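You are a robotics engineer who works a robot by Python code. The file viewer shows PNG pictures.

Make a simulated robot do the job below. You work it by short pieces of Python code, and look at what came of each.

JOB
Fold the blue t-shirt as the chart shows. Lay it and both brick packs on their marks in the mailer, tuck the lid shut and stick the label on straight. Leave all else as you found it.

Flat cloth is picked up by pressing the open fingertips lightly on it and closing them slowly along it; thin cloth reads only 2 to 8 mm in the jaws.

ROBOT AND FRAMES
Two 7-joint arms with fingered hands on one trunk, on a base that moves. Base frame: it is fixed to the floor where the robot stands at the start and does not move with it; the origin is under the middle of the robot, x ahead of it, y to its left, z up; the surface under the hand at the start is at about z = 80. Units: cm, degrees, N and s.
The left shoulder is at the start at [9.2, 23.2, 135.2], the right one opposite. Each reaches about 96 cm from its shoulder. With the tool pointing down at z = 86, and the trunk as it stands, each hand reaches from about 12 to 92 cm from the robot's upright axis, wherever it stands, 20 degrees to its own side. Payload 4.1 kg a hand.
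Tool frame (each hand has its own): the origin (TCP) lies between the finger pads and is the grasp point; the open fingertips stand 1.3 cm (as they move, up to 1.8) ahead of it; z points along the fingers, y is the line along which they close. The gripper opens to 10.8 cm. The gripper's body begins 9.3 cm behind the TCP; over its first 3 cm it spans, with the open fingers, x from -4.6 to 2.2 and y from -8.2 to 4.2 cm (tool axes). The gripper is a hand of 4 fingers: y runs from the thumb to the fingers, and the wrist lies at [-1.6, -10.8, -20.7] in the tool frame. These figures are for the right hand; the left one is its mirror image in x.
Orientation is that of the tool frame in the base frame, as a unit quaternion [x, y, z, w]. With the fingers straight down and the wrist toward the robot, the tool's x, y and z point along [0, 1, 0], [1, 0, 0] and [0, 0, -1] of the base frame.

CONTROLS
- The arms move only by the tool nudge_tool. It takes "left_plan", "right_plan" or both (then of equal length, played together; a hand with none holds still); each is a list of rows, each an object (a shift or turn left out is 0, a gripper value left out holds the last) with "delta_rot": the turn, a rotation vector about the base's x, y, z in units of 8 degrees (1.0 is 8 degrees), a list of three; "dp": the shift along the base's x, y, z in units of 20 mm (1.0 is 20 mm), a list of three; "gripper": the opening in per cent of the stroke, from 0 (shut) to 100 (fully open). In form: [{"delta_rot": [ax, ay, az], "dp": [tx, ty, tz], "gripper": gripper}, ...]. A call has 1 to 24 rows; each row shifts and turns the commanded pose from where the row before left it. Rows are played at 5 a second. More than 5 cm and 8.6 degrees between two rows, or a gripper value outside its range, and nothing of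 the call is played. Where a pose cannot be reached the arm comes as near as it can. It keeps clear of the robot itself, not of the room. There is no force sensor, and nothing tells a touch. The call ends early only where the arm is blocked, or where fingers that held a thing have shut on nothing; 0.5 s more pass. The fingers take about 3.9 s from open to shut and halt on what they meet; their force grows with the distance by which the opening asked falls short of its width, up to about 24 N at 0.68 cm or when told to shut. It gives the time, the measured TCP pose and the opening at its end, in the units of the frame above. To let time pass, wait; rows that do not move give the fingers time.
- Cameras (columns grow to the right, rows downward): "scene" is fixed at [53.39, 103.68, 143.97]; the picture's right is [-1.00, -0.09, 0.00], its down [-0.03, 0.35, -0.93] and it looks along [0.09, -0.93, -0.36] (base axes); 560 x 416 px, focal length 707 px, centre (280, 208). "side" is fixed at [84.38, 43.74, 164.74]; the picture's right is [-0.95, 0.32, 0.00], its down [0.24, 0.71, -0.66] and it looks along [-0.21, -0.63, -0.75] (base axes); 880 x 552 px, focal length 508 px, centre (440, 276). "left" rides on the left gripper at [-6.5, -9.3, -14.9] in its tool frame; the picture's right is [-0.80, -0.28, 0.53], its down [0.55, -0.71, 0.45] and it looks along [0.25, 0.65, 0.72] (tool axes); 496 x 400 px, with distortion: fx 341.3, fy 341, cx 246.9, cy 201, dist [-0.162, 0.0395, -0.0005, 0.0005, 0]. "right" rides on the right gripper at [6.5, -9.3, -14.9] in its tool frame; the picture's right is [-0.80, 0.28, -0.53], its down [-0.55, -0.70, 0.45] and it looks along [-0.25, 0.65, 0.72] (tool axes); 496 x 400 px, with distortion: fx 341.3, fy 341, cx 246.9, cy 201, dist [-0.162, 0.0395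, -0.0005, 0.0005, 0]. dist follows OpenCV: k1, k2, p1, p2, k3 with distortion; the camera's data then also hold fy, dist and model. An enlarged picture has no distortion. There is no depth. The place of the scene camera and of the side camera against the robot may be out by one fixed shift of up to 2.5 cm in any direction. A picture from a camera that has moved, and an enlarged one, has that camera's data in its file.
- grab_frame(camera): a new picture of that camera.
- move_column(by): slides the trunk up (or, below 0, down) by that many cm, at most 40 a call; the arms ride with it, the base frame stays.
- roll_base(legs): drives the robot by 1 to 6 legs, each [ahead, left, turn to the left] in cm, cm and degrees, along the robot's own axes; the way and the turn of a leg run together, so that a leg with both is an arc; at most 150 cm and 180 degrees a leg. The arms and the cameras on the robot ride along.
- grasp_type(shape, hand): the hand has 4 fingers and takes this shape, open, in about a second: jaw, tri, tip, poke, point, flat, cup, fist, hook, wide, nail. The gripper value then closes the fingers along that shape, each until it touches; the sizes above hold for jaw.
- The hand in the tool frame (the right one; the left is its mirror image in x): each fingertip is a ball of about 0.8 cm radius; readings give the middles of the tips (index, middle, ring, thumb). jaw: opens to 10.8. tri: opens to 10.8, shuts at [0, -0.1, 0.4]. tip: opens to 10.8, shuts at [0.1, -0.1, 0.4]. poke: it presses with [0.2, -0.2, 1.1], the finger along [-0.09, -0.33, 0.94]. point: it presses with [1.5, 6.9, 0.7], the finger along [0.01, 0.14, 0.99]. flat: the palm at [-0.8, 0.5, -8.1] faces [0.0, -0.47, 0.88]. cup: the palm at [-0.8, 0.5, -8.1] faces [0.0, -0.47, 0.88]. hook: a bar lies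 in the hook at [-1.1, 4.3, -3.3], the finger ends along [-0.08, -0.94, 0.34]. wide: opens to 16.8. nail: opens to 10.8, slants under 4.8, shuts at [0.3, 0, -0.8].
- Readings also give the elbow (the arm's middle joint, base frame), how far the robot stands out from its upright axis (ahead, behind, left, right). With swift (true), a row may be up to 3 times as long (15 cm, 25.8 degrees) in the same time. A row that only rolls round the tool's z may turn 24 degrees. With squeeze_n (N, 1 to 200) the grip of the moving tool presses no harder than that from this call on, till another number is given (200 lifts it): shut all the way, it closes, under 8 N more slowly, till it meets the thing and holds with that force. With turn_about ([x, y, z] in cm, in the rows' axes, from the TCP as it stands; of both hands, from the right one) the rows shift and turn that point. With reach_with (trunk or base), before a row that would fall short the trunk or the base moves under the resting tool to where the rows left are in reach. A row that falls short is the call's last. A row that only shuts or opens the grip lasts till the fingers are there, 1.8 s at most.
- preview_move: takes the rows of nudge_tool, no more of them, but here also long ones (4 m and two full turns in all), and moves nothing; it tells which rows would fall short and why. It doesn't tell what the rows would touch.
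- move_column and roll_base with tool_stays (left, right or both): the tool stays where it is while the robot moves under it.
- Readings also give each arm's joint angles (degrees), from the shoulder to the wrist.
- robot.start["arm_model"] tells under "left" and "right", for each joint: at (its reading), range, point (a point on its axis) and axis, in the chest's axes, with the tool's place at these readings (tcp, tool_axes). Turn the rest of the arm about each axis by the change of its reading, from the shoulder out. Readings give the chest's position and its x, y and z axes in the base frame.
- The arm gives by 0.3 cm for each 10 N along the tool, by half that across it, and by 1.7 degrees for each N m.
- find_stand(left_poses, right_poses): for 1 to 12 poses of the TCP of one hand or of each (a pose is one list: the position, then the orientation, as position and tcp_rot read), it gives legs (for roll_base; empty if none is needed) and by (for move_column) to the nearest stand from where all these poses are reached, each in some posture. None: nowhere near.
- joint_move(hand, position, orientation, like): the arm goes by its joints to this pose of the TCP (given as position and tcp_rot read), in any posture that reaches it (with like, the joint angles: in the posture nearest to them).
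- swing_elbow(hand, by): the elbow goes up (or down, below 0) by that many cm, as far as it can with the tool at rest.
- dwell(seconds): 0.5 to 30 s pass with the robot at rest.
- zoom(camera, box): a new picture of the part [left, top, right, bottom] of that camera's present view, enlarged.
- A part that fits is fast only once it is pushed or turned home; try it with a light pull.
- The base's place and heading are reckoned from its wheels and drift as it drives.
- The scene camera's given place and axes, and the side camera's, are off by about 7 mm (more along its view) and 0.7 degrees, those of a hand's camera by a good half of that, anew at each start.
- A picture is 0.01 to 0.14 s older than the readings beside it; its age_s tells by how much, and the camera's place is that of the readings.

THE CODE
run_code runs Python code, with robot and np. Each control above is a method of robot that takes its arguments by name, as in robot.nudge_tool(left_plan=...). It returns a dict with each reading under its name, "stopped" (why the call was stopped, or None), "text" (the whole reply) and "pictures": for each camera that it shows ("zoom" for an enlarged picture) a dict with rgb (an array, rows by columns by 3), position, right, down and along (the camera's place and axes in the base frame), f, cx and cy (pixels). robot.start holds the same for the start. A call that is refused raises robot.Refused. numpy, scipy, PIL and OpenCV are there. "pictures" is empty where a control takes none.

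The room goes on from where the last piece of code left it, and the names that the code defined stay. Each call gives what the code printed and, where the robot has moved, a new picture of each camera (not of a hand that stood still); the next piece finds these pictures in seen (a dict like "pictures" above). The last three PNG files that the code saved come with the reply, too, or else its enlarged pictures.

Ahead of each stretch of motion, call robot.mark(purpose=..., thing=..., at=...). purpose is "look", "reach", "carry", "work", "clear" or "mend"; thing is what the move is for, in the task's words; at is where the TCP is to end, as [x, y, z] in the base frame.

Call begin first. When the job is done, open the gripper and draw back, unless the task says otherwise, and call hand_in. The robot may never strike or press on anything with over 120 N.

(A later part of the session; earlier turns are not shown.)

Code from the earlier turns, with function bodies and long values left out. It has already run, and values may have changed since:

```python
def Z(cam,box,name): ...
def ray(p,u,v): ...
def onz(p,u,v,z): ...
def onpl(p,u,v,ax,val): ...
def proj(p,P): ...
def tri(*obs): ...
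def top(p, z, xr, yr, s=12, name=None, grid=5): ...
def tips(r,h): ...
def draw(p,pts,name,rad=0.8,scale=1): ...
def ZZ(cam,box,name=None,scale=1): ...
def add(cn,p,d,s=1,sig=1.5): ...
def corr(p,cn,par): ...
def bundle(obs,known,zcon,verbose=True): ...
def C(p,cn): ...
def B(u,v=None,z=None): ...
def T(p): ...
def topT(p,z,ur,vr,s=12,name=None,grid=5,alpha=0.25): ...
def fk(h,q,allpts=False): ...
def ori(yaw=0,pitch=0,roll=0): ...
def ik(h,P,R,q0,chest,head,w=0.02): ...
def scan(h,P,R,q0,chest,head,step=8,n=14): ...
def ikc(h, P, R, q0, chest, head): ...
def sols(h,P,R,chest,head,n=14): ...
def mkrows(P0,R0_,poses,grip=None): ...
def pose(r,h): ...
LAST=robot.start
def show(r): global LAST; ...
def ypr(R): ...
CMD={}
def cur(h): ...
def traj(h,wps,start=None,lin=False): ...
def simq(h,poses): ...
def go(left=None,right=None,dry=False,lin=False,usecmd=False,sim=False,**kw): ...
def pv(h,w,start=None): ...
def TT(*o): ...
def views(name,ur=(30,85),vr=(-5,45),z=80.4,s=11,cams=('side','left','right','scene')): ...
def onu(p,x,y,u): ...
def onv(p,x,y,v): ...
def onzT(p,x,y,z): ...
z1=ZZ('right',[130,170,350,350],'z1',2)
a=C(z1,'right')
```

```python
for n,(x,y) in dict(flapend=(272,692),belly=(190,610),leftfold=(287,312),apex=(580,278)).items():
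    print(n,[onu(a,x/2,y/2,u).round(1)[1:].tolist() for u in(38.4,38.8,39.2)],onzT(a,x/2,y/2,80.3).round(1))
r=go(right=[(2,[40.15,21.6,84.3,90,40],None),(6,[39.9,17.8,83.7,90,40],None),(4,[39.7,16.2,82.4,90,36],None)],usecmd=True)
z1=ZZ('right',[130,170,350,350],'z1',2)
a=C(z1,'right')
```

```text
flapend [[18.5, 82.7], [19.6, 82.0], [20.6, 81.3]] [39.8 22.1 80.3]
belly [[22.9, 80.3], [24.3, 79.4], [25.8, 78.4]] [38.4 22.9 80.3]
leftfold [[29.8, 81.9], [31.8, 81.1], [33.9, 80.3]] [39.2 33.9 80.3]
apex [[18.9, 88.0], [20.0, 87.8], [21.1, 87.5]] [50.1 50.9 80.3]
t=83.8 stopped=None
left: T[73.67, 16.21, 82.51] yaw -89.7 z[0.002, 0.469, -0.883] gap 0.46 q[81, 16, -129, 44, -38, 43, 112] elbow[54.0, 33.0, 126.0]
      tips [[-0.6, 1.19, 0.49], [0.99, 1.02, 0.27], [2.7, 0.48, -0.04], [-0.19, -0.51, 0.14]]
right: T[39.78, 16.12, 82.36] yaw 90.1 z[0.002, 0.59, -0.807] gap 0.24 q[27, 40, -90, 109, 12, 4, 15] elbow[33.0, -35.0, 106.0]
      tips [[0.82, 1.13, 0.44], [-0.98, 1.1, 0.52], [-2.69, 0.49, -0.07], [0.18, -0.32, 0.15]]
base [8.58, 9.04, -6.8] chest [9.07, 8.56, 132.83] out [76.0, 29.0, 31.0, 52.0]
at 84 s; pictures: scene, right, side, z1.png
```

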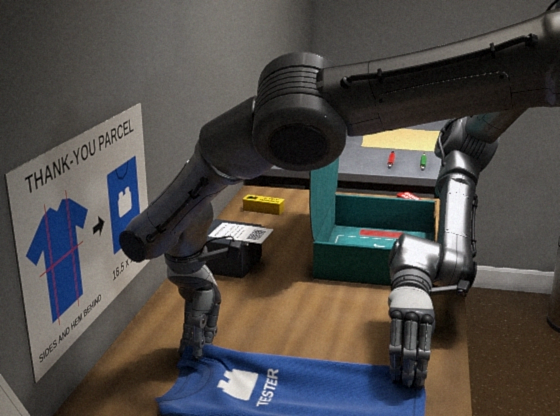

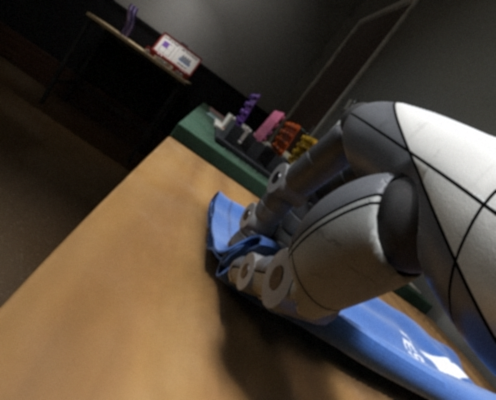

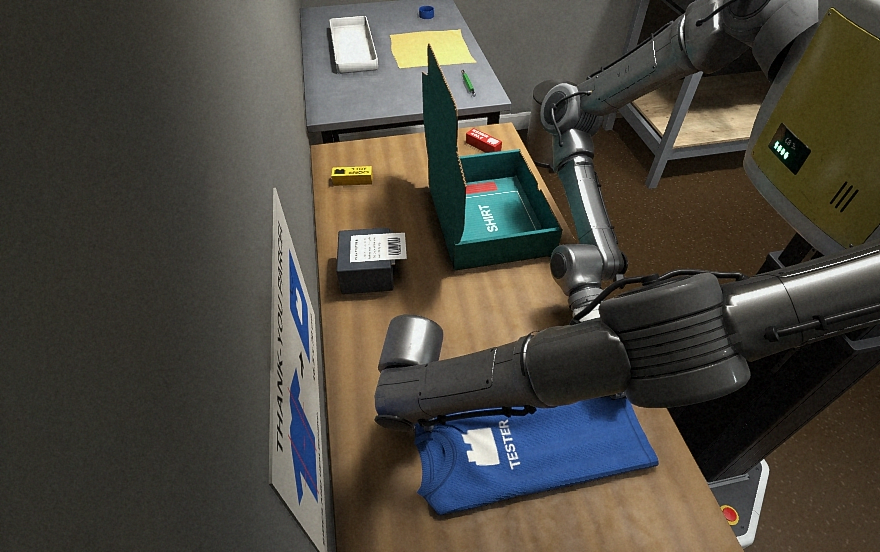

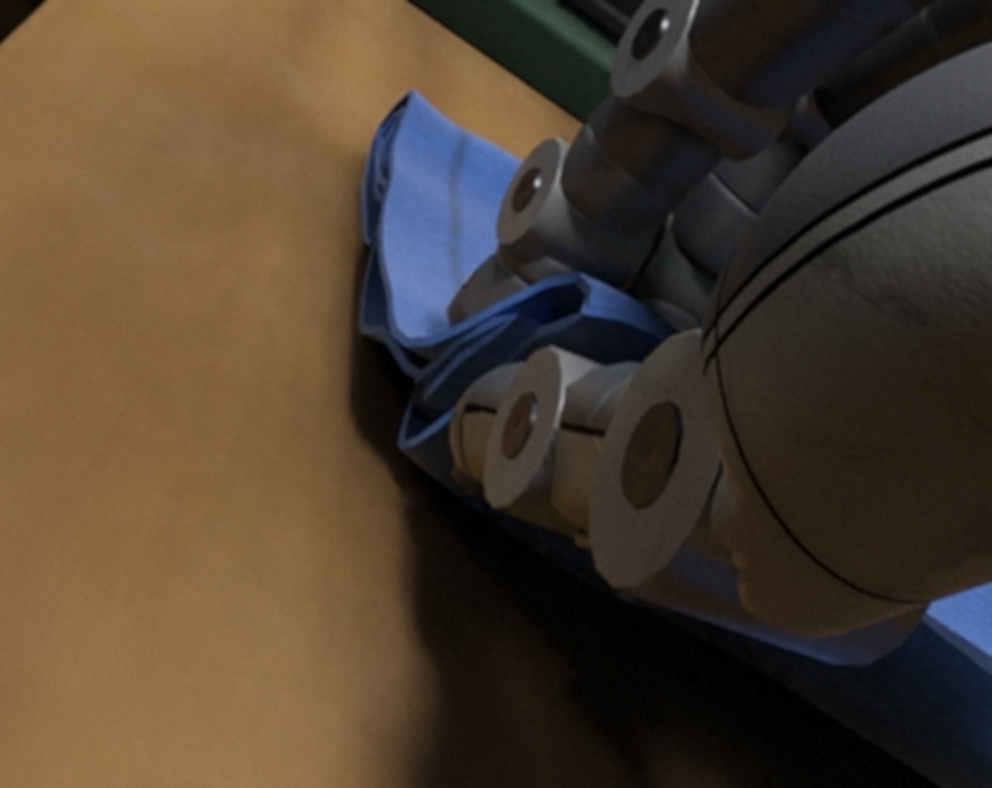

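```python
for n,(x,y) in dict(flapend=(402,445),inner=(362,333),leftflap=(365,240),leftfold=(412,92),apex=(580,278)).items():
    print(n,[onu(a,x/2,y/2,u).round(1)[1:].tolist() for u in(38.0,38.4,38.8,39.2)],onzT(a,x/2,y/2,80.2).round(1))
z2=ZZ('right',[205,245,265,300],'z2',2)
```

```text
flapend [[14.5, 82.0], [15.7, 81.4], [16.8, 80.9], [18.0, 80.3]] [39.3 18.3 80.2]
inner [[19.1, 81.0], [20.6, 80.4], [22.2, 79.7], [23.8, 79.1]] [38.5 21.  80.2]
leftflap [[22.8, 80.9], [24.7, 80.3], [26.5, 79.6], [28.4, 79.0]] [38.5 24.9 80.2]
leftfold [[27.8, 82.4], [30.1, 81.9], [32.4, 81.3], [34.6, 80.8]] [39.7 37.2 80.2]
apex [[13.3, 85.1], [14.4, 84.8], [15.5, 84.5], [16.6, 84.2]] [44.5 31.  80.2]
at 84 s; pictures: z2.png
```

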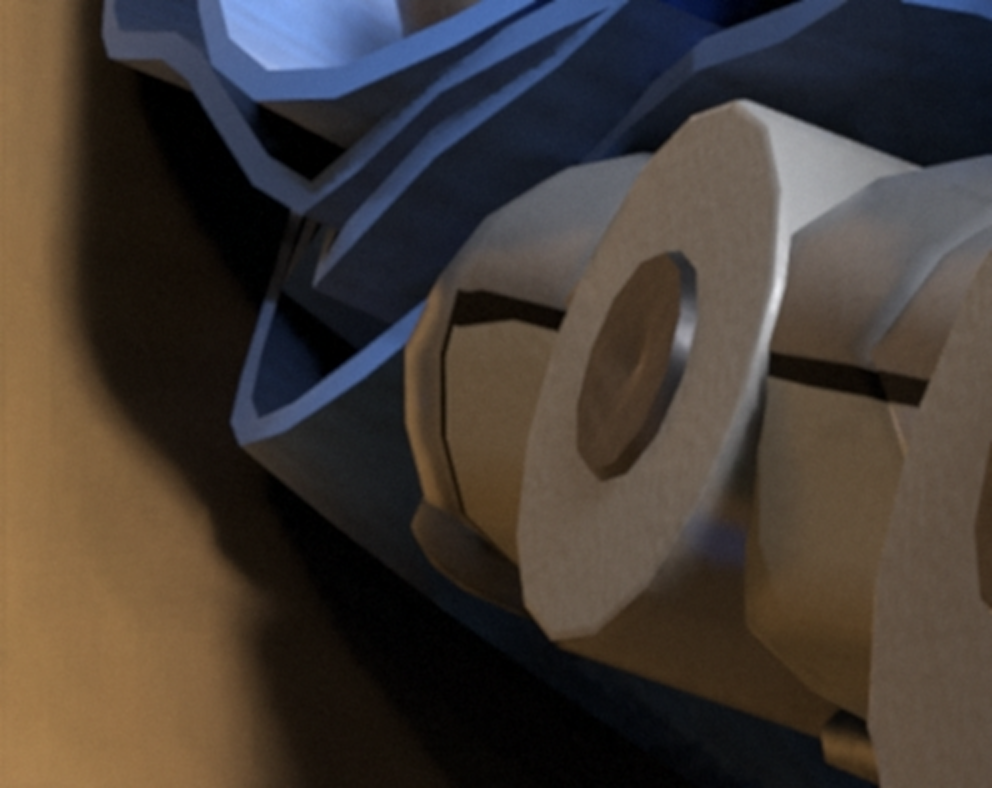

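```python
def pv2(left,right,usecmd=True):
    pl=traj('left',left,start=CMD['left'] if usecmd else None)[0]; pr=traj('right',right,start=CMD['right'] if usecmd else None)[0]
    return robot.preview_move(left_plan=pl,right_plan=pr)['text'].split('left fingertips')[0]
for yw in(10,15,20,25):
    L=[(1,[73.6,15.2,85,-90,-22],None),(3,[66,24,88,-60,-8],None),(4,[57.7,27.8,87,-yw,0],None),(1,[57.7,27.8,81.6,-yw,0],None),(3,[56,27.8,98,-yw,15],None),(2,[55,27.8,109,-yw,25],None)]
    R_=[(1,[39.7,15.2,85,90,30],None),(3,[47,14,88,60,14],None),(4,[57.7,15.6,87,yw,0],None),(1,[57.7,15.6,81.6,yw,0],None),(3,[56,15.6,98,yw,15],None),(2,[55,15.6,109,yw,25],None)]
    print(yw,pv2(L,R_))
```

```text
10 left hand would fall short: row 14 (row 14: joint 3, 4 at its end (1 is at the shoulder); short by 5.0 cm and 4.0 degrees; the last pose is in reach with the trunk moved by 5.0 cm; with reach_with the robot looks for a place from which the rows are in reach)

15 left hand would fall short: row 14 (row 14: joint 3, 4 at its end (1 is at the shoulder); short by 3.5 cm and 4.0 degrees; the last pose is in reach with the trunk moved by 5.0 cm; with reach_with the robot looks for a place from which the rows are in reach)

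20 left hand would fall short: row 14 (row 14: joint 3, 4 at its end (1 is at the shoulder); short by 1.1 cm and 2.0 degrees; another posture of the arm reaches the last pose; with reach_with the robot looks for a place from which the rows are in reach)

25 every row is in reach
at 84 s; pictures: scene, side
```

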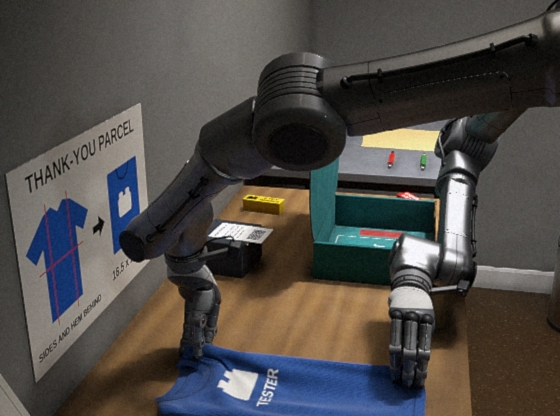

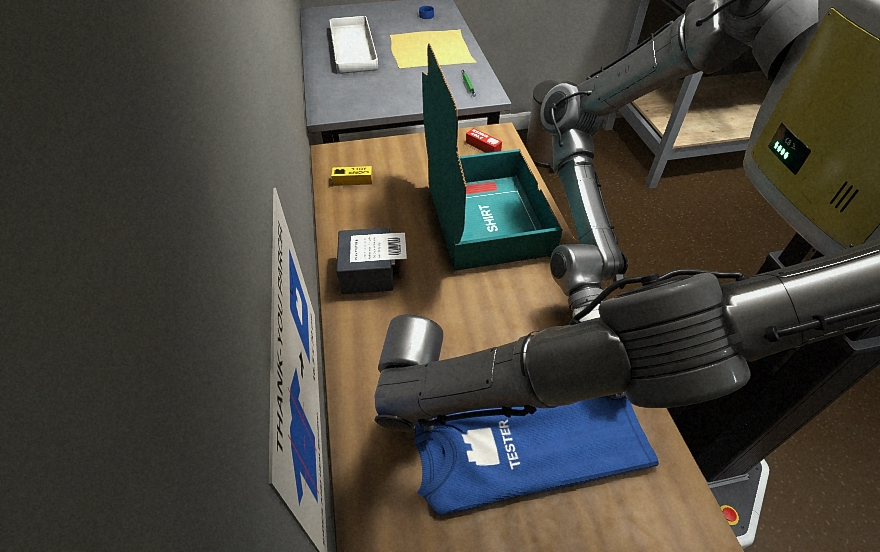

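```python
robot.mark(purpose='clear',thing='blue t-shirt',at=B(57.7,27.8,88).round(1).tolist())
L=[(4,[73.6,15.5,83.1,-90,-28],18),(4,[73.6,15.0,85.3,-90,-24],36),(3,[72,17,88.5,-82,-16],44),(11,[57.7,27.8,88,-20,0],52)]
R_=[(4,[39.7,15.5,83.2,90,36],18),(4,[39.7,15.0,85.5,90,32],36),(3,[41.5,14.5,88.5,82,23],44),(11,[57.7,15.4,88,20,0],52)]
r=go(left=L,right=R_,usecmd=True)
views('z1',ur=(33,83),vr=(2,42),s=12,z=81)
z3=ZZ('scene',[140,290,460,416],'z3',2)
```

```text
t=89.4 stopped=None
left: T[57.76, 27.84, 88.02] yaw -19.8 z[-0.004, -0.001, -1.0] gap 5.48 q[86, 50, -143, 120, -13, -47, 136] elbow[49.0, 53.0, 136.0]
      tips [[-0.87, 3.47, 0.45], [0.97, 3.41, 0.46], [2.81, 3.62, 0.02], [0.28, -3.6, 0.36]]
right: T[57.75, 15.44, 87.98] yaw 20.3 z[0.004, -0.005, -1.0] gap 5.51 q[30, 17, -67, 110, 2, -83, 60] elbow[36.0, -21.0, 101.0]
      tips [[0.95, 3.53, 0.4], [-0.89, 3.44, 0.39], [-2.79, 3.64, 0.07], [-0.33, -3.6, 0.33]]
base [8.58, 9.04, -6.8] chest [9.04, 8.77, 132.84] out [58.0, 29.0, 51.0, 37.0]
at 89 s; pictures: scene, right, left, side, z1.png, z3.png
```

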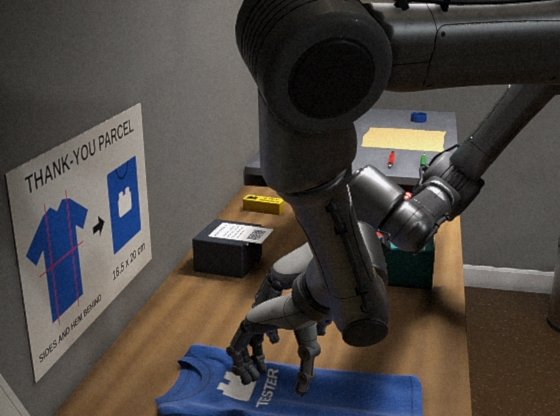

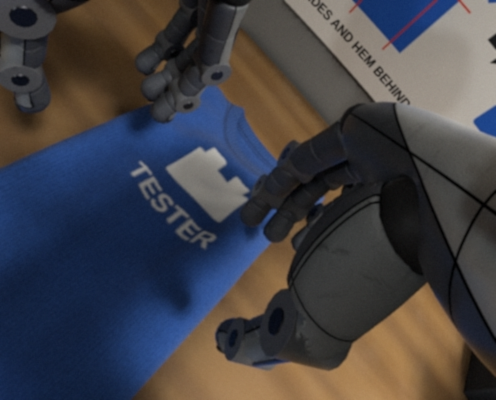

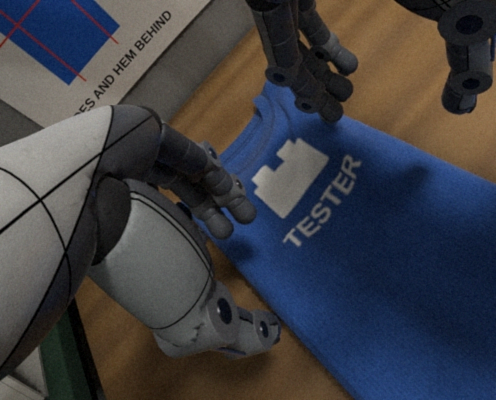

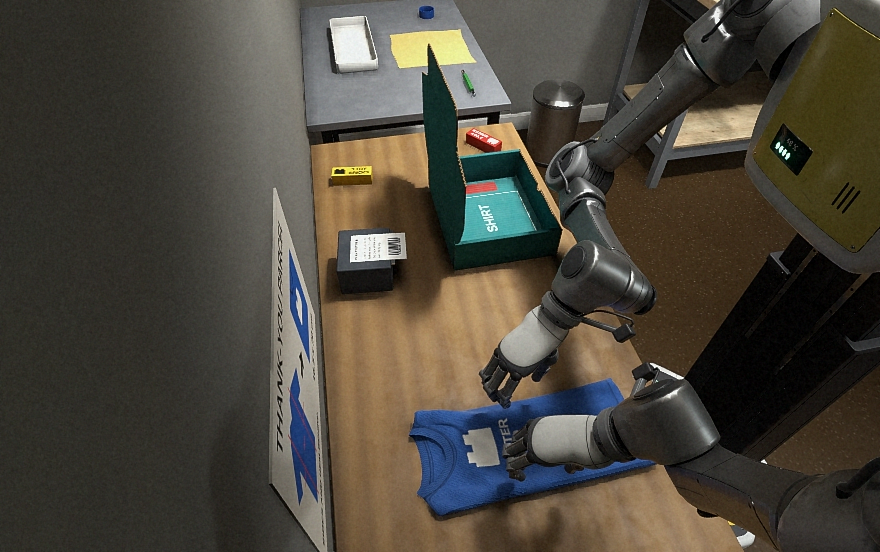

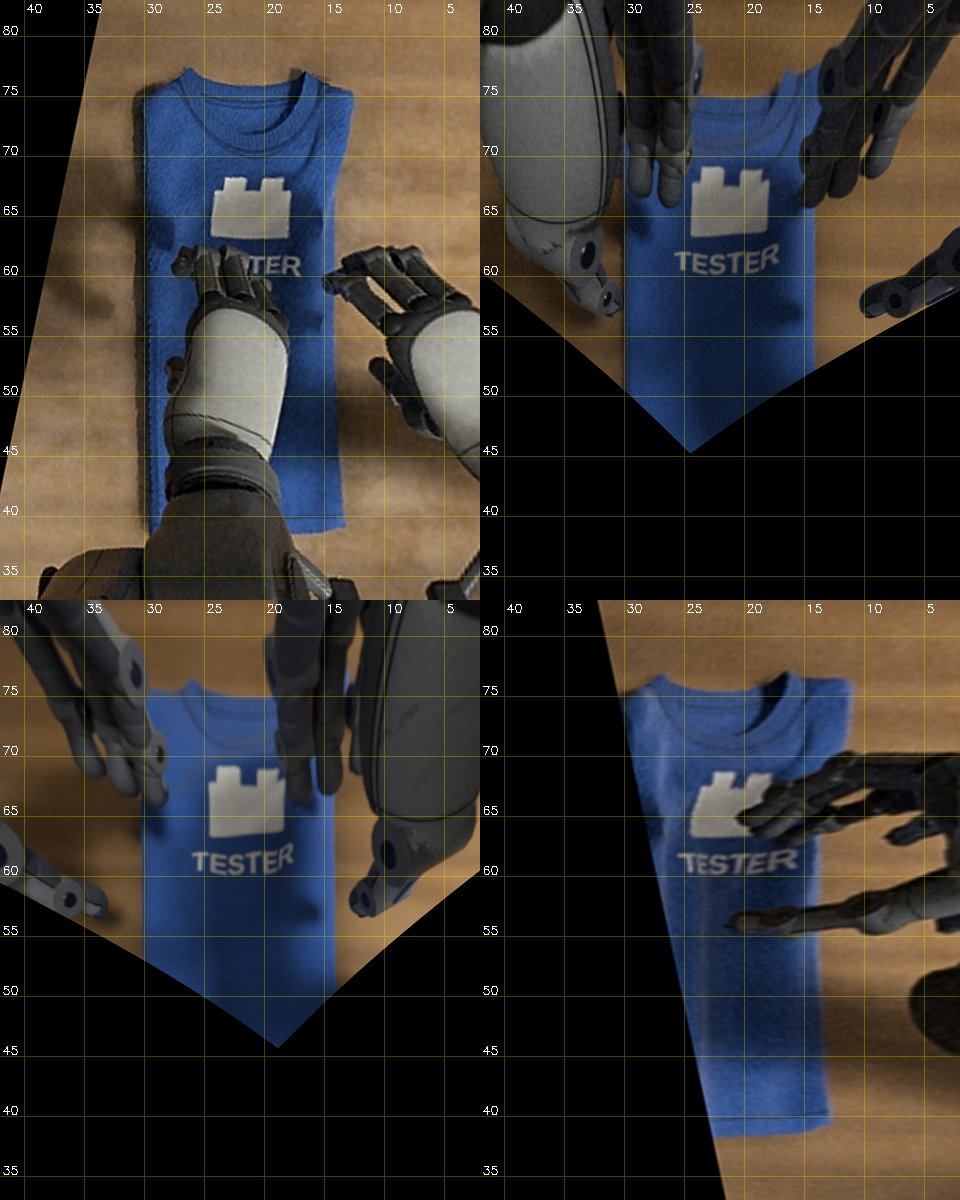

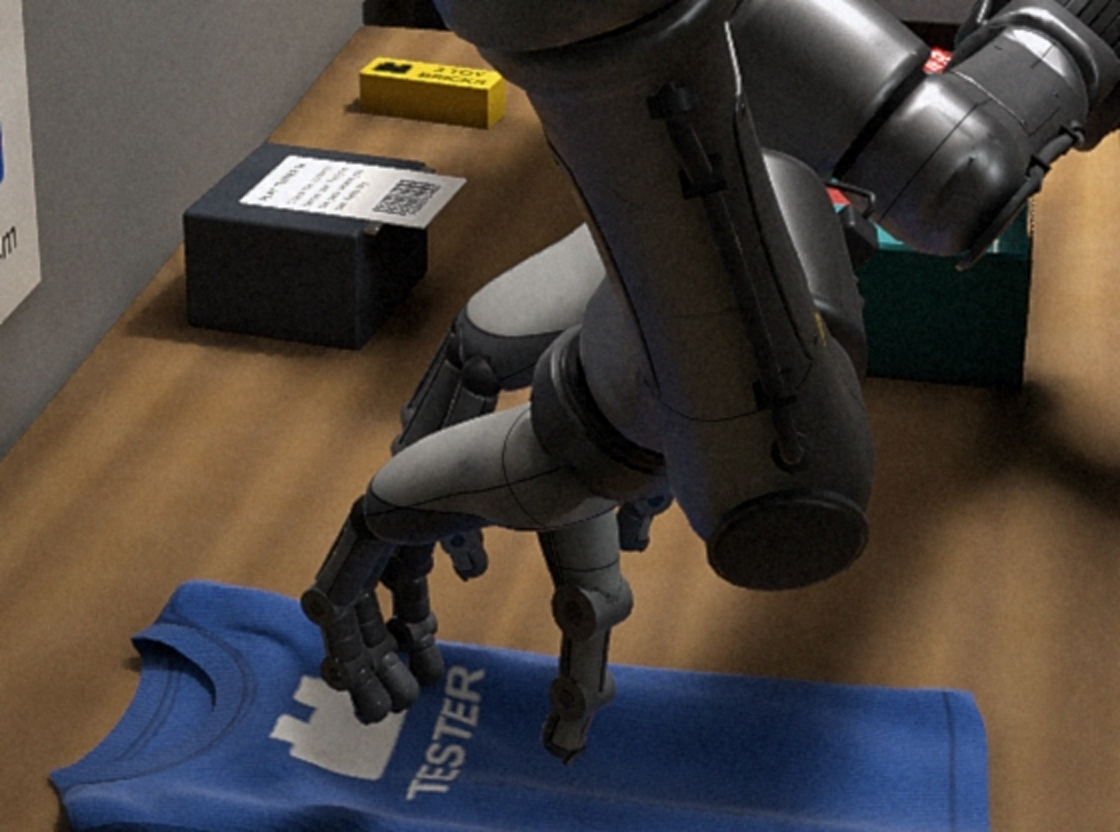

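```python
robot.mark(purpose='reach',thing='blue t-shirt, cross-fold line',at=B(57.6,17.0,81.4).round(1).tolist())
r=robot.swing_elbow(hand='right',by=9); show(r)
print(T(ori(-15,0,-7).apply([-6.5,-9.3,-14.9])).round(2),T(ori(-15,0,7).apply([-6.5,-9.3,-14.9])).round(2))
```

```text
t=90.5 stopped=None
left: T[57.79, 27.76, 88.05] yaw -19.8 z[-0.004, -0.001, -1.0] gap 5.48 q[86, 50, -143, 120, -13, -47, 136] elbow[49.0, 53.0, 136.0]
      tips [[-0.87, 3.47, 0.45], [0.97, 3.41, 0.46], [2.81, 3.62, 0.02], [0.28, -3.6, 0.36]]
right: T[57.8, 15.43, 87.96] yaw 20.2 z[0.006, -0.006, -1.0] gap 5.54 q[47, 25, -85, 112, 10, -79, 82] elbow[44.0, -24.0, 109.0]
      tips [[0.95, 3.53, 0.4], [-0.89, 3.44, 0.39], [-2.79, 3.64, 0.07], [-0.33, -3.6, 0.33]]
base [8.58, 9.04, -6.8] chest [9.09, 8.76, 132.74] out [58.0, 29.0, 51.0, 40.0]
[-10.18  -2.07  15.58] [-11.12  -5.58  14.  ]
at 91 s; pictures: scene, side
```

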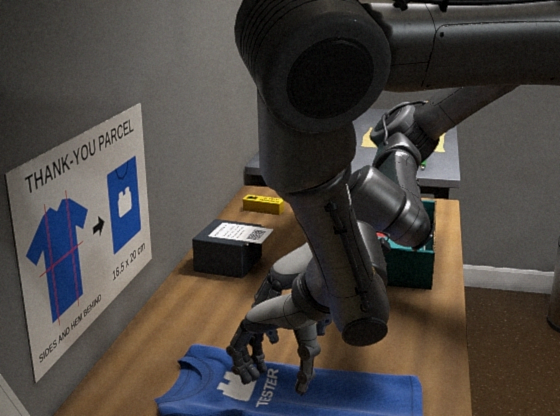

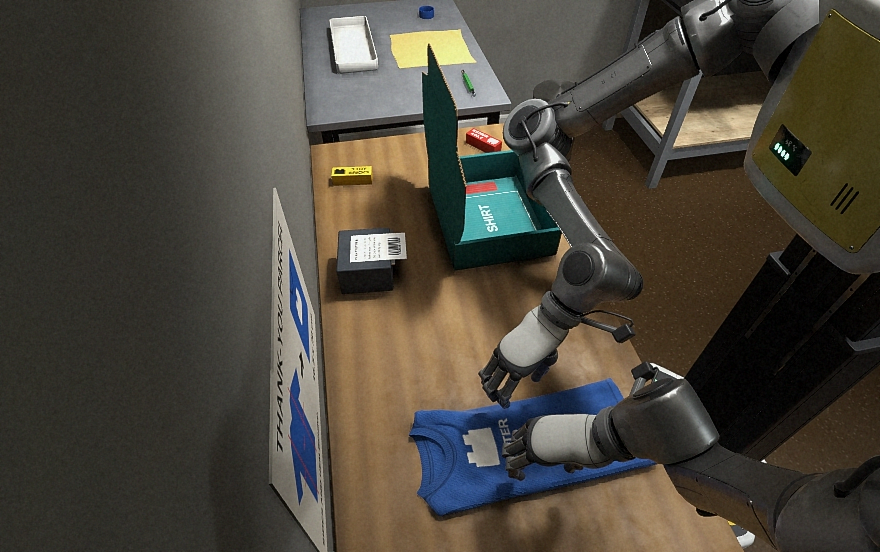

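```python
L=[(6,[57.6,27.6,83.6,-8,1.2,-10],55),(5,[57.6,27.6,81.5,-8,1.2,-10],55)]
R_=[(6,[57.6,16.6,83.6,8,1.2,10],55),(5,[57.6,16.6,81.5,8,1.2,10],55)]
print(pv2(L+[(3,[57,27.6,92,-8,10,-10],None),(2,[57,27.6,101,-8,22,-10],None)],R_+[(3,[57,16.6,92,8,10,10],None),(2,[57,16.6,101,8,22,10],None)]))
r=go(left=L,right=R_,usecmd=True)
z3=ZZ('side',[400,300,720,520],'z3')
```

```text
every row is in reach

t=93.2 stopped=None
left: T[57.68, 27.58, 81.76] yaw -7.5 z[-0.003, -0.169, -0.986] gap 5.86 q[64, 54, -124, 111, -15, -47, 136] elbow[44.0, 58.0, 125.0]
      tips [[-0.86, 3.65, 0.41], [0.84, 3.77, 0.38], [2.78, 3.82, -0.06], [0.35, -3.64, 0.31]]
right: T[57.65, 16.66, 81.67] yaw 7.9 z[-0.0, 0.171, -0.985] gap 5.89 q[37, 22, -83, 102, -1, -71, 94] elbow[39.0, -23.0, 104.0]
      tips [[0.85, 3.69, 0.42], [-0.95, 3.67, 0.31], [-2.83, 3.81, -0.03], [-0.41, -3.7, 0.22]]
base [8.58, 9.04, -6.8] chest [8.95, 8.79, 132.89] out [58.0, 29.0, 57.0, 39.0]
at 93 s; pictures: scene, right, left, side, z3.png
```

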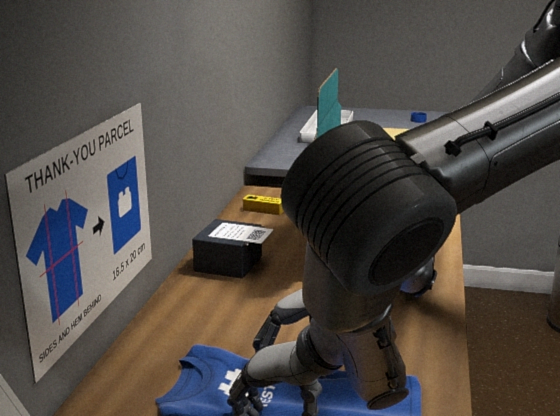

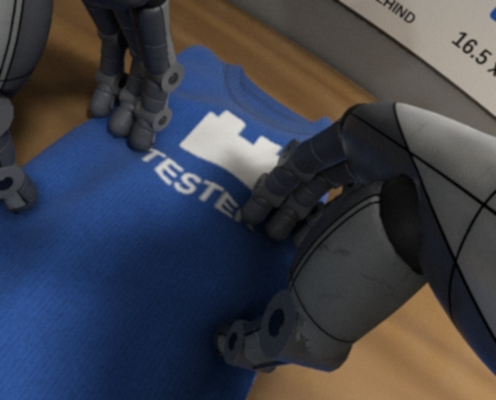

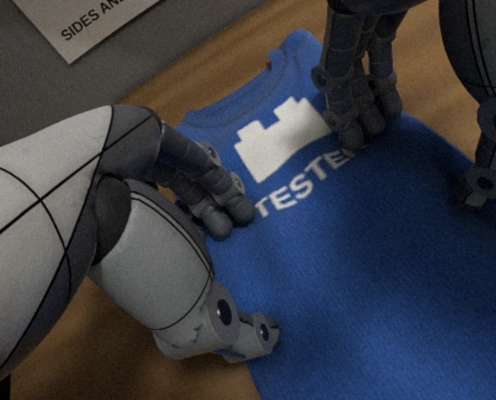

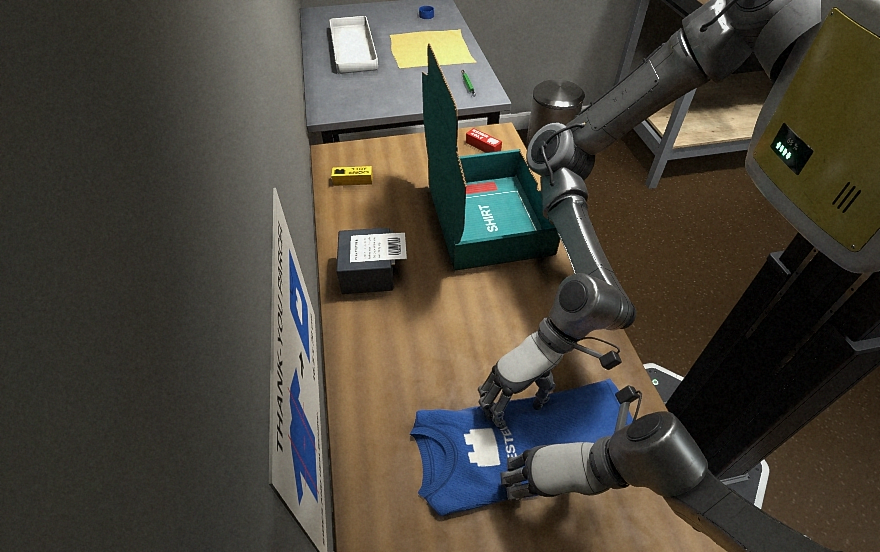

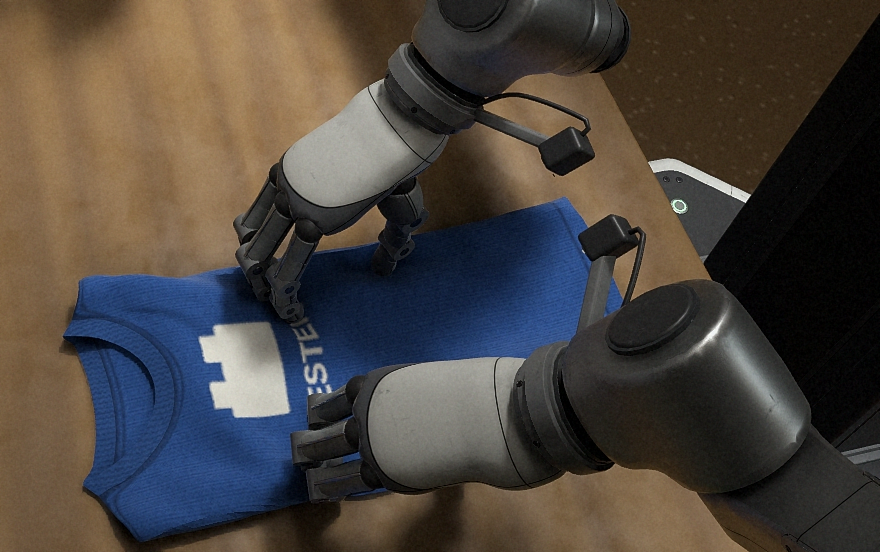

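```python
robot.mark(purpose='work',thing='blue t-shirt, hem fold',at=B(57.6,27.4,81.6).round(1).tolist())
r=go(left=[(1,[57.6,27.6,81.42,-8,2,-10],55),(15,[57.6,27.4,81.42,-8,2,-10],0),(2,[57.6,27.4,81.42,-8,2,-10],0)],
     right=[(1,[57.6,16.6,81.36,8,2,10],55),(15,[57.6,16.8,81.36,8,2,10],0),(2,[57.6,16.8,81.36,8,2,10],0)],usecmd=True,lin=True)
z3=ZZ('side',[400,340,660,520],'z3')
```

```text
t=100.0 stopped=None
left: T[57.76, 27.44, 81.73] yaw -7.5 z[0.011, -0.175, -0.985] gap 0.84 q[63, 54, -123, 111, -16, -47, 136] elbow[44.0, 58.0, 125.0]
      tips [[-0.85, 1.3, 0.39], [1.05, 1.31, 0.46], [2.84, 0.96, 0.17], [-0.24, -0.41, 0.13]]
right: T[57.72, 16.74, 81.55] yaw 7.8 z[0.014, 0.172, -0.985] gap 1.11 q[37, 22, -83, 101, -2, -71, 94] elbow[39.0, -23.0, 104.0]
      tips [[1.03, 1.31, 0.37], [-0.99, 1.42, 0.35], [-2.73, 1.0, 0.06], [0.19, -0.5, 0.13]]
base [8.58, 9.04, -6.8] chest [8.93, 8.77, 132.88] out [56.0, 29.0, 57.0, 39.0]
at 100 s; pictures: scene, right, left, side, z3.png
```

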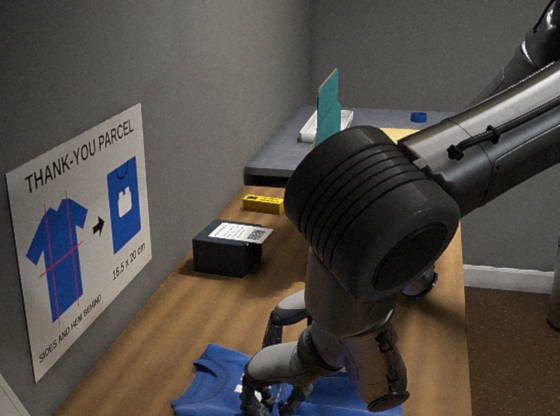

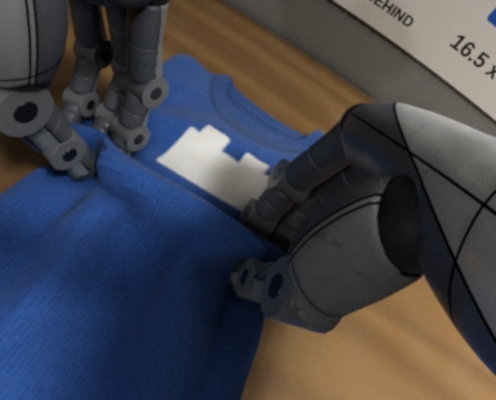

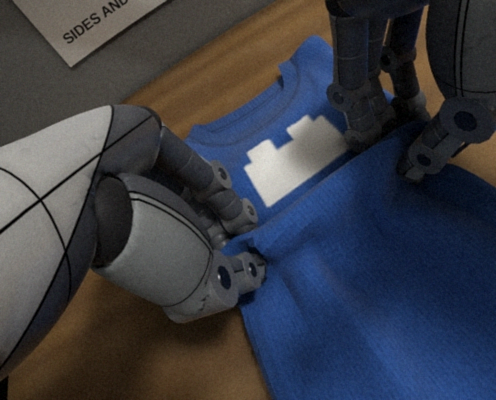

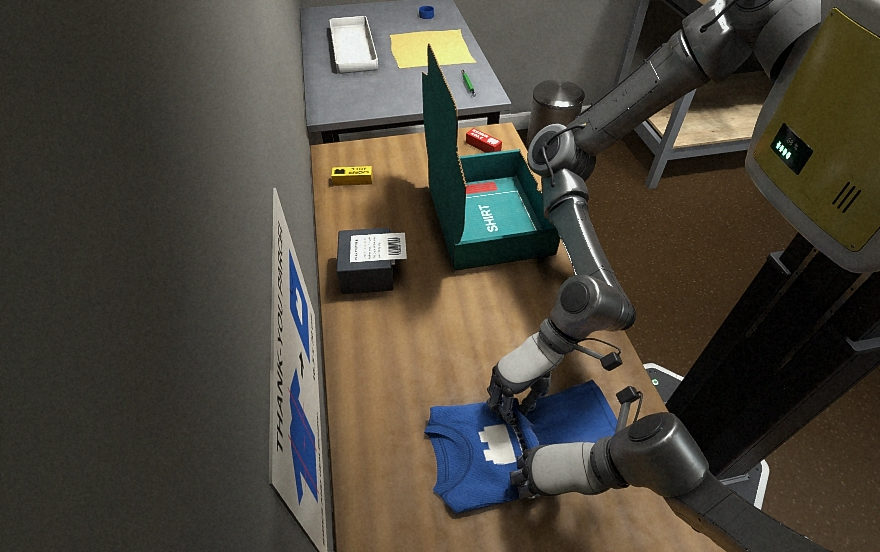

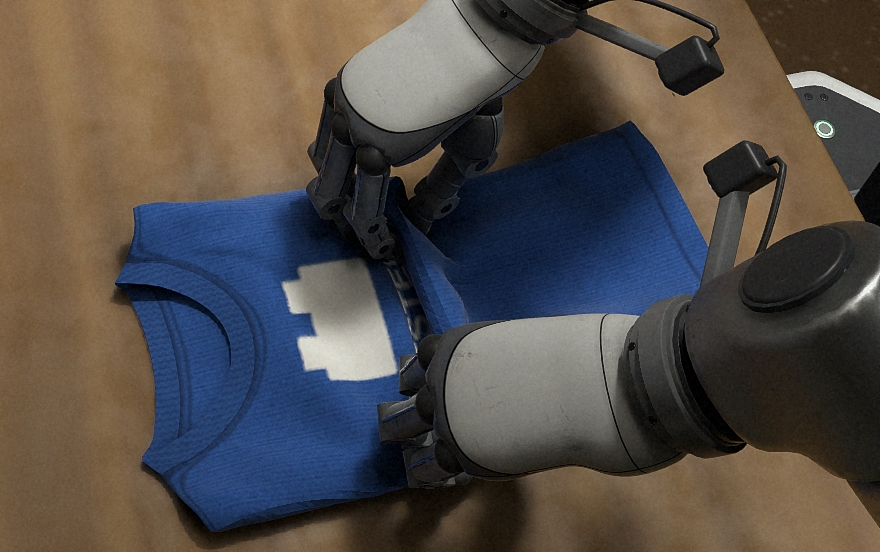

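```python
robot.mark(purpose='work',thing='blue t-shirt, hem fold',at=B(57.6,27.5,100).round(1).tolist())
r=go(left=[(5,[57.6,27.45,85,-8,2,-10],None),(15,[57.6,27.5,100,-8,12,-10],None)],
     right=[(5,[57.6,16.75,85,8,2,10],None),(15,[57.6,16.7,100,8,12,10],None)],usecmd=True)
z3=ZZ('side',[400,300,700,520],'z3')
z2=ZZ('scene',[160,230,440,416],'z2',2)
```

```text
t=105.5 stopped=None
left: T[57.7, 27.39, 100.1] yaw -5.9 z[0.179, -0.194, -0.965] gap 0.59 q[78, 68, -125, 137, -13, -60, 131] elbow[41.0, 62.0, 136.0]
      tips [[-1.03, 1.26, 0.39], [0.94, 1.28, 0.56], [2.81, 0.72, 0.05], [-0.24, -0.41, 0.13]]
right: T[57.74, 16.61, 100.01] yaw 5.8 z[0.184, 0.194, -0.964] gap 0.68 q[46, 24, -78, 125, -1, -94, 93] elbow[44.0, -23.0, 109.0]
      tips [[1.06, 1.22, 0.41], [-0.89, 1.31, 0.32], [-2.73, 0.72, -0.04], [0.19, -0.5, 0.13]]
base [8.58, 9.04, -6.8] chest [9.04, 8.78, 132.89] out [56.0, 29.0, 61.0, 39.0]
at 107 s; pictures: scene, right, left, side, z3.png, z2.png
```

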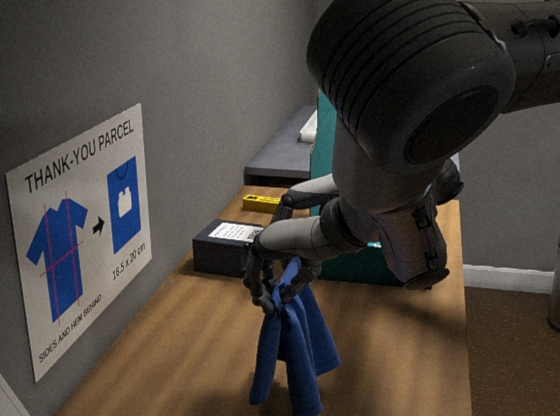

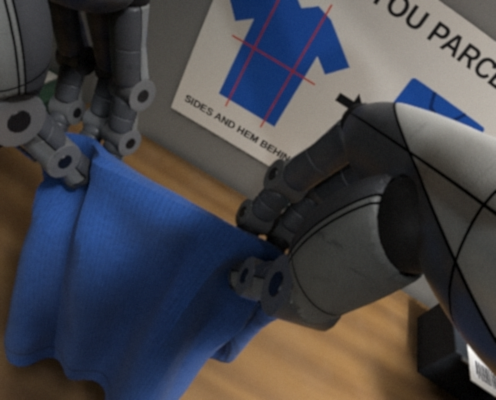

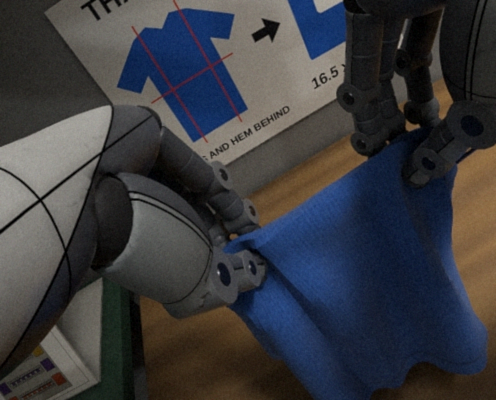

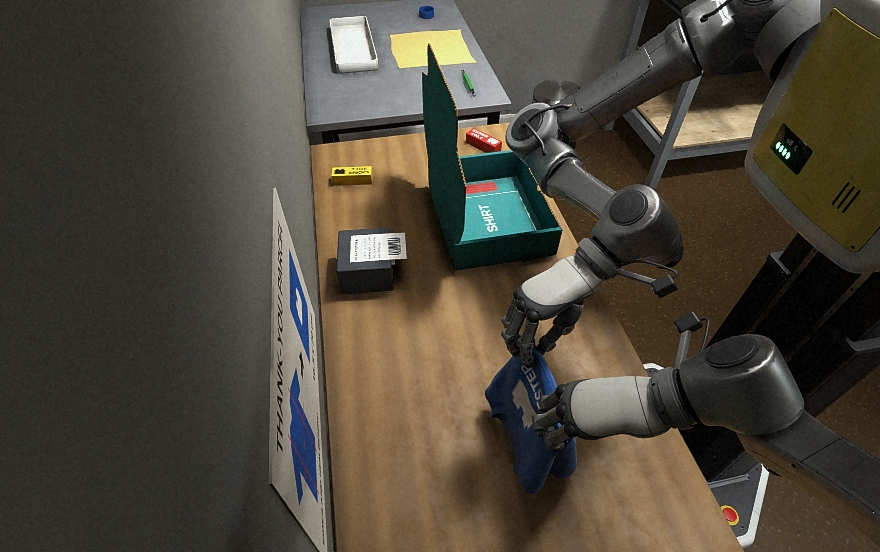

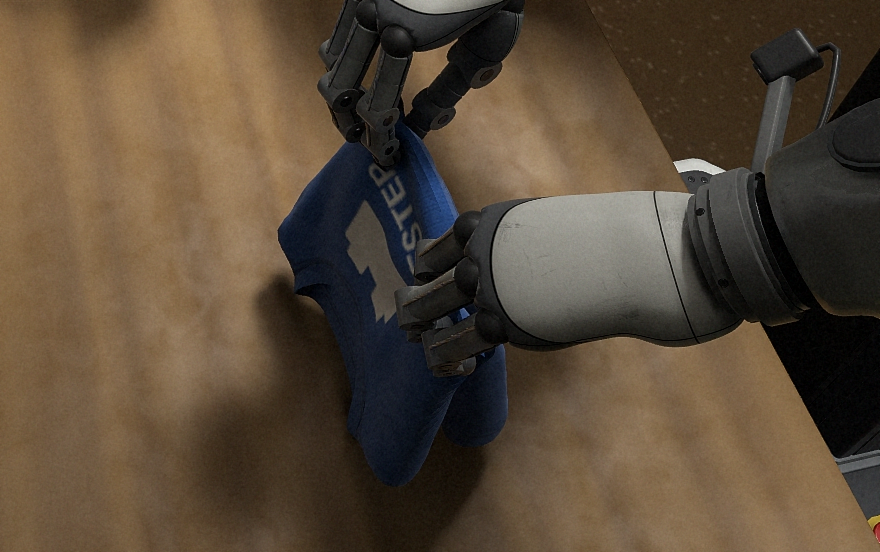

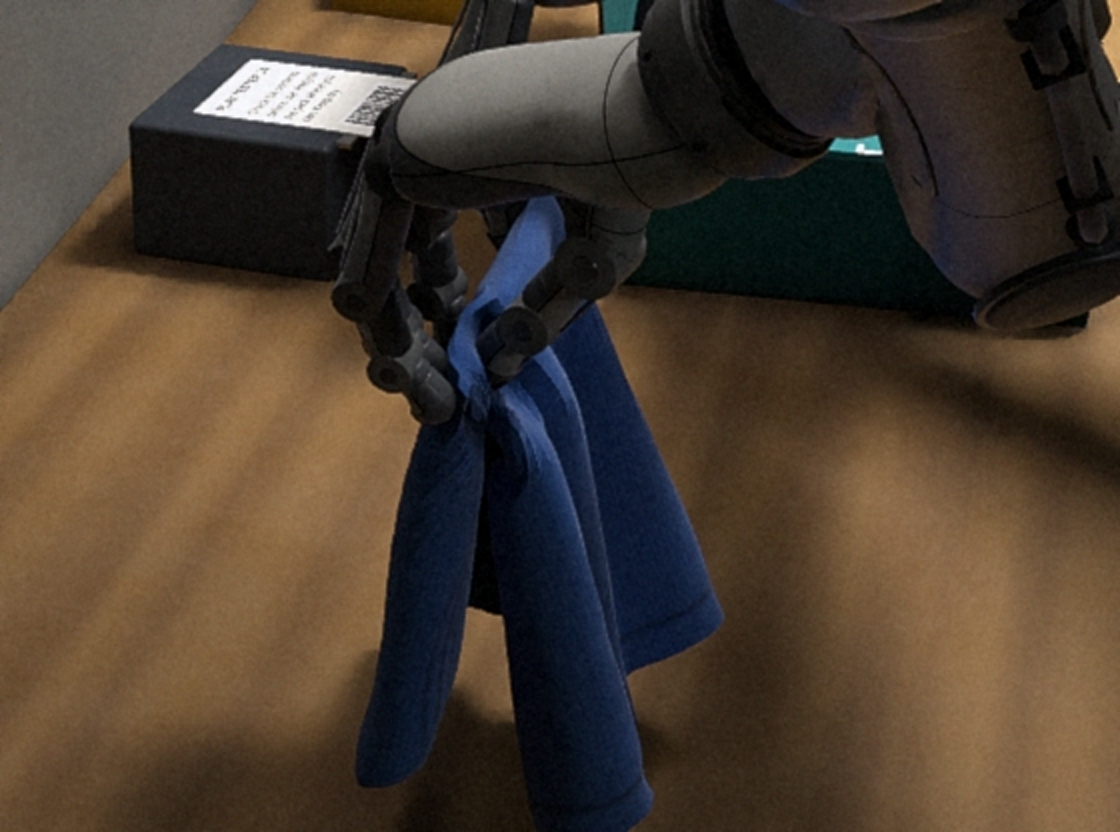

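```python
b=C(z3,'side');a=C(z2,'scene');l=C(seen['left'],'left');rr=C(seen['right'],'right')
print('collar half L corner',TT((b,400,486),(a,185,392)))
print('hem L corner',TT((b,480,445),(rr,15,365)),TT((a,310,412),(rr,15,365)))
print('hem R corner',TT((a,361,310),(l,485,372)))
print('hem mid',TT((rr,75,380),(l,345,399)))
for n,(x,y) in dict(cR=(297,294),shR=(279,232),cL=(347,420)).items(): print(n,[onzT(b,x,y,z).round(1) for z in(82,83,84)])
z1=ZZ('left',[220,130,496,400],'z1',2)
z2=ZZ('right',[0,130,300,400],'z2',2)
```

```text
collar half L corner (array([60.64, 31.52, 85.87]), [0.09, 0.09])
hem L corner (array([52.87, 28.17, 78.94]), [0.1, 0.1]) (array([52.47, 27.38, 82.31]), [0.41, 0.41])
hem R corner (array([50.59, 17.41, 84.61]), [0.11, 0.11])
hem mid (array([60.44, 27.25, 61.32]), [2.41, 2.41])
cR [array([62.4, 16.9, 82. ]), array([62.6, 17.3, 83. ]), array([62.8, 17.8, 84. ])]
shR [array([62.4, 12.1, 82. ]), array([62.6, 12.6, 83. ]), array([62.8, 13.1, 84. ])]
cL [array([61.6, 25.8, 82. ]), array([61.8, 26.1, 83. ]), array([62.1, 26.5, 84. ])]
at 109 s; pictures: z1.png, z2.png
```

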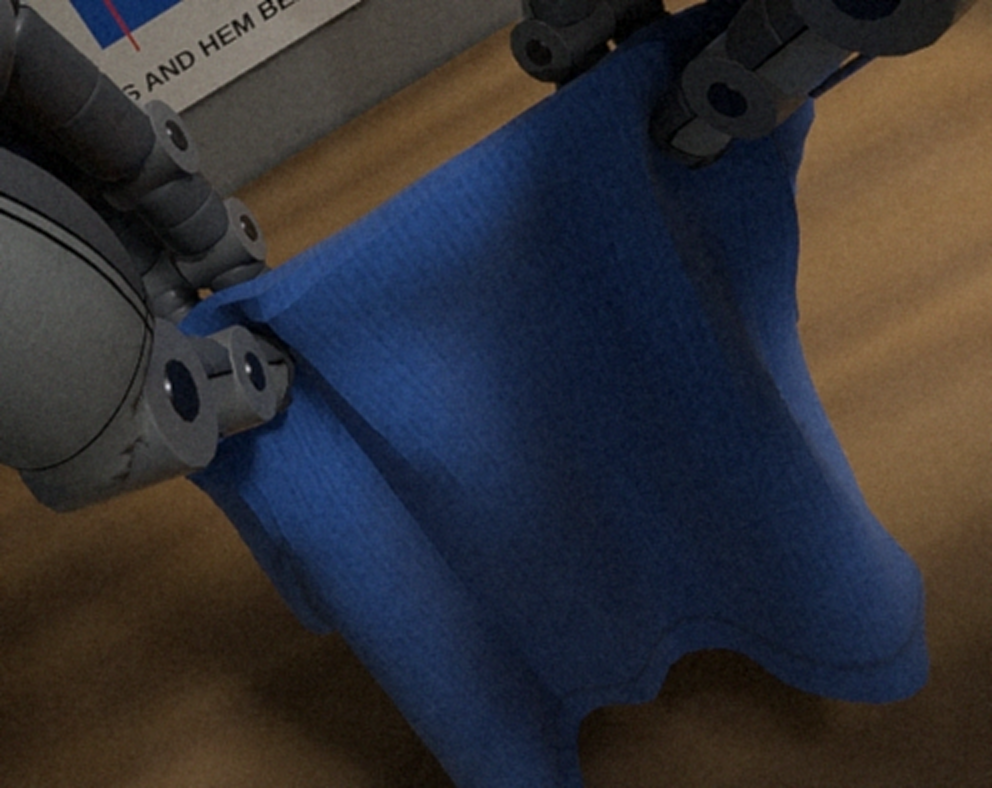

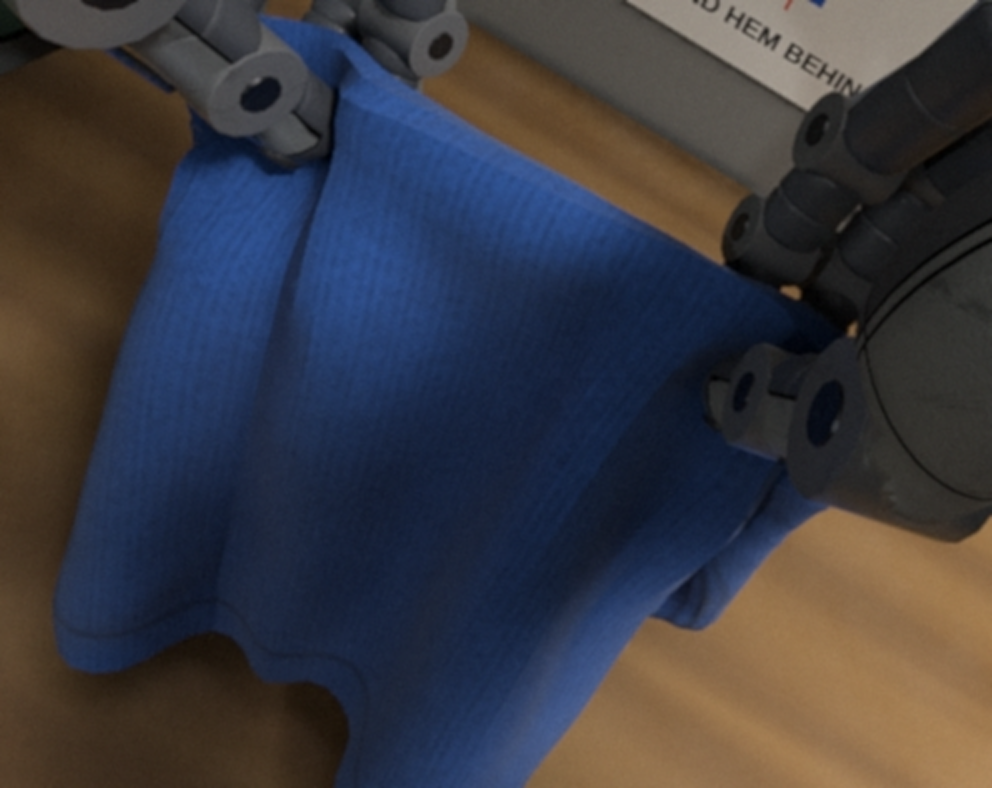

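```python
# emulate trunk +dz and base moved to (bu,-33.85): shift targets back into the present stand
def emu(path,dz,bu):
    L=[];R_=[]
    for n,u,z,yw,p,ro in path:
        L.append((n,[u+7.4-bu,10+5.4,z-dz,-yw,p,-ro],None)); R_.append((n,[u+7.4-bu,10-5.4,z-dz,yw,p,ro],None))
    return pv2(L,R_)
path=[(4,50,108.5,17,25,4),(3,57,100,17,40,4),(3,50,94,17,30,4),(3,43.5,87.5,17,10,4),(2,42,95,17,10,4)]
for dz in(0,4,8):
    print(dz,emu(path,dz,4.5))
for n,(x,y) in dict(tip=(500,375),j1=(522,330),j1low=(545,350),j2=(588,268),j2low=(612,293),base=(645,255),pip=(348,297),dip=(385,372),pipback=(332,290)).items():
    X=onv(a,x/2,y/2,28.2); p,R=pose(LAST,'left'); print(n,R.inv().apply(B(X)-p).round(1))
```

```text
0 left hand would fall short: row 2, 3, 4, 5 (row 2: joint 3, 4 at its end (1 is at the shoulder); short by 3.8 cm and 3.0 degrees; another posture of the arm reaches the last pose; with reach_with the robot looks for a place from which the rows are in reach)
right hand would fall short: row 3, 4 (row 3: the arm would meet the robot's body; short by 0.4 cm and 1.0 degrees; another posture of the arm reaches the last pose; with reach_with the robot looks for a place from which the rows are in reach)

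4 every row is in reach

8 every row is in reach

tip [ 0.7 -0.8 -0.1]
j1 [ 0.3 -1.2 -1.9]
j1low [ 0.3 -2.1 -1.4]
j2 [-0.4 -2.8 -4.6]
j2low [-0.4 -3.7 -4. ]
base [-0.7 -4.4 -5.6]
pip [ 1.   4.6 -1.4]
dip [1.3 2.9 0.9]
pipback [ 1.   5.1 -1.5]
at 109 s; pictures: scene, side
```

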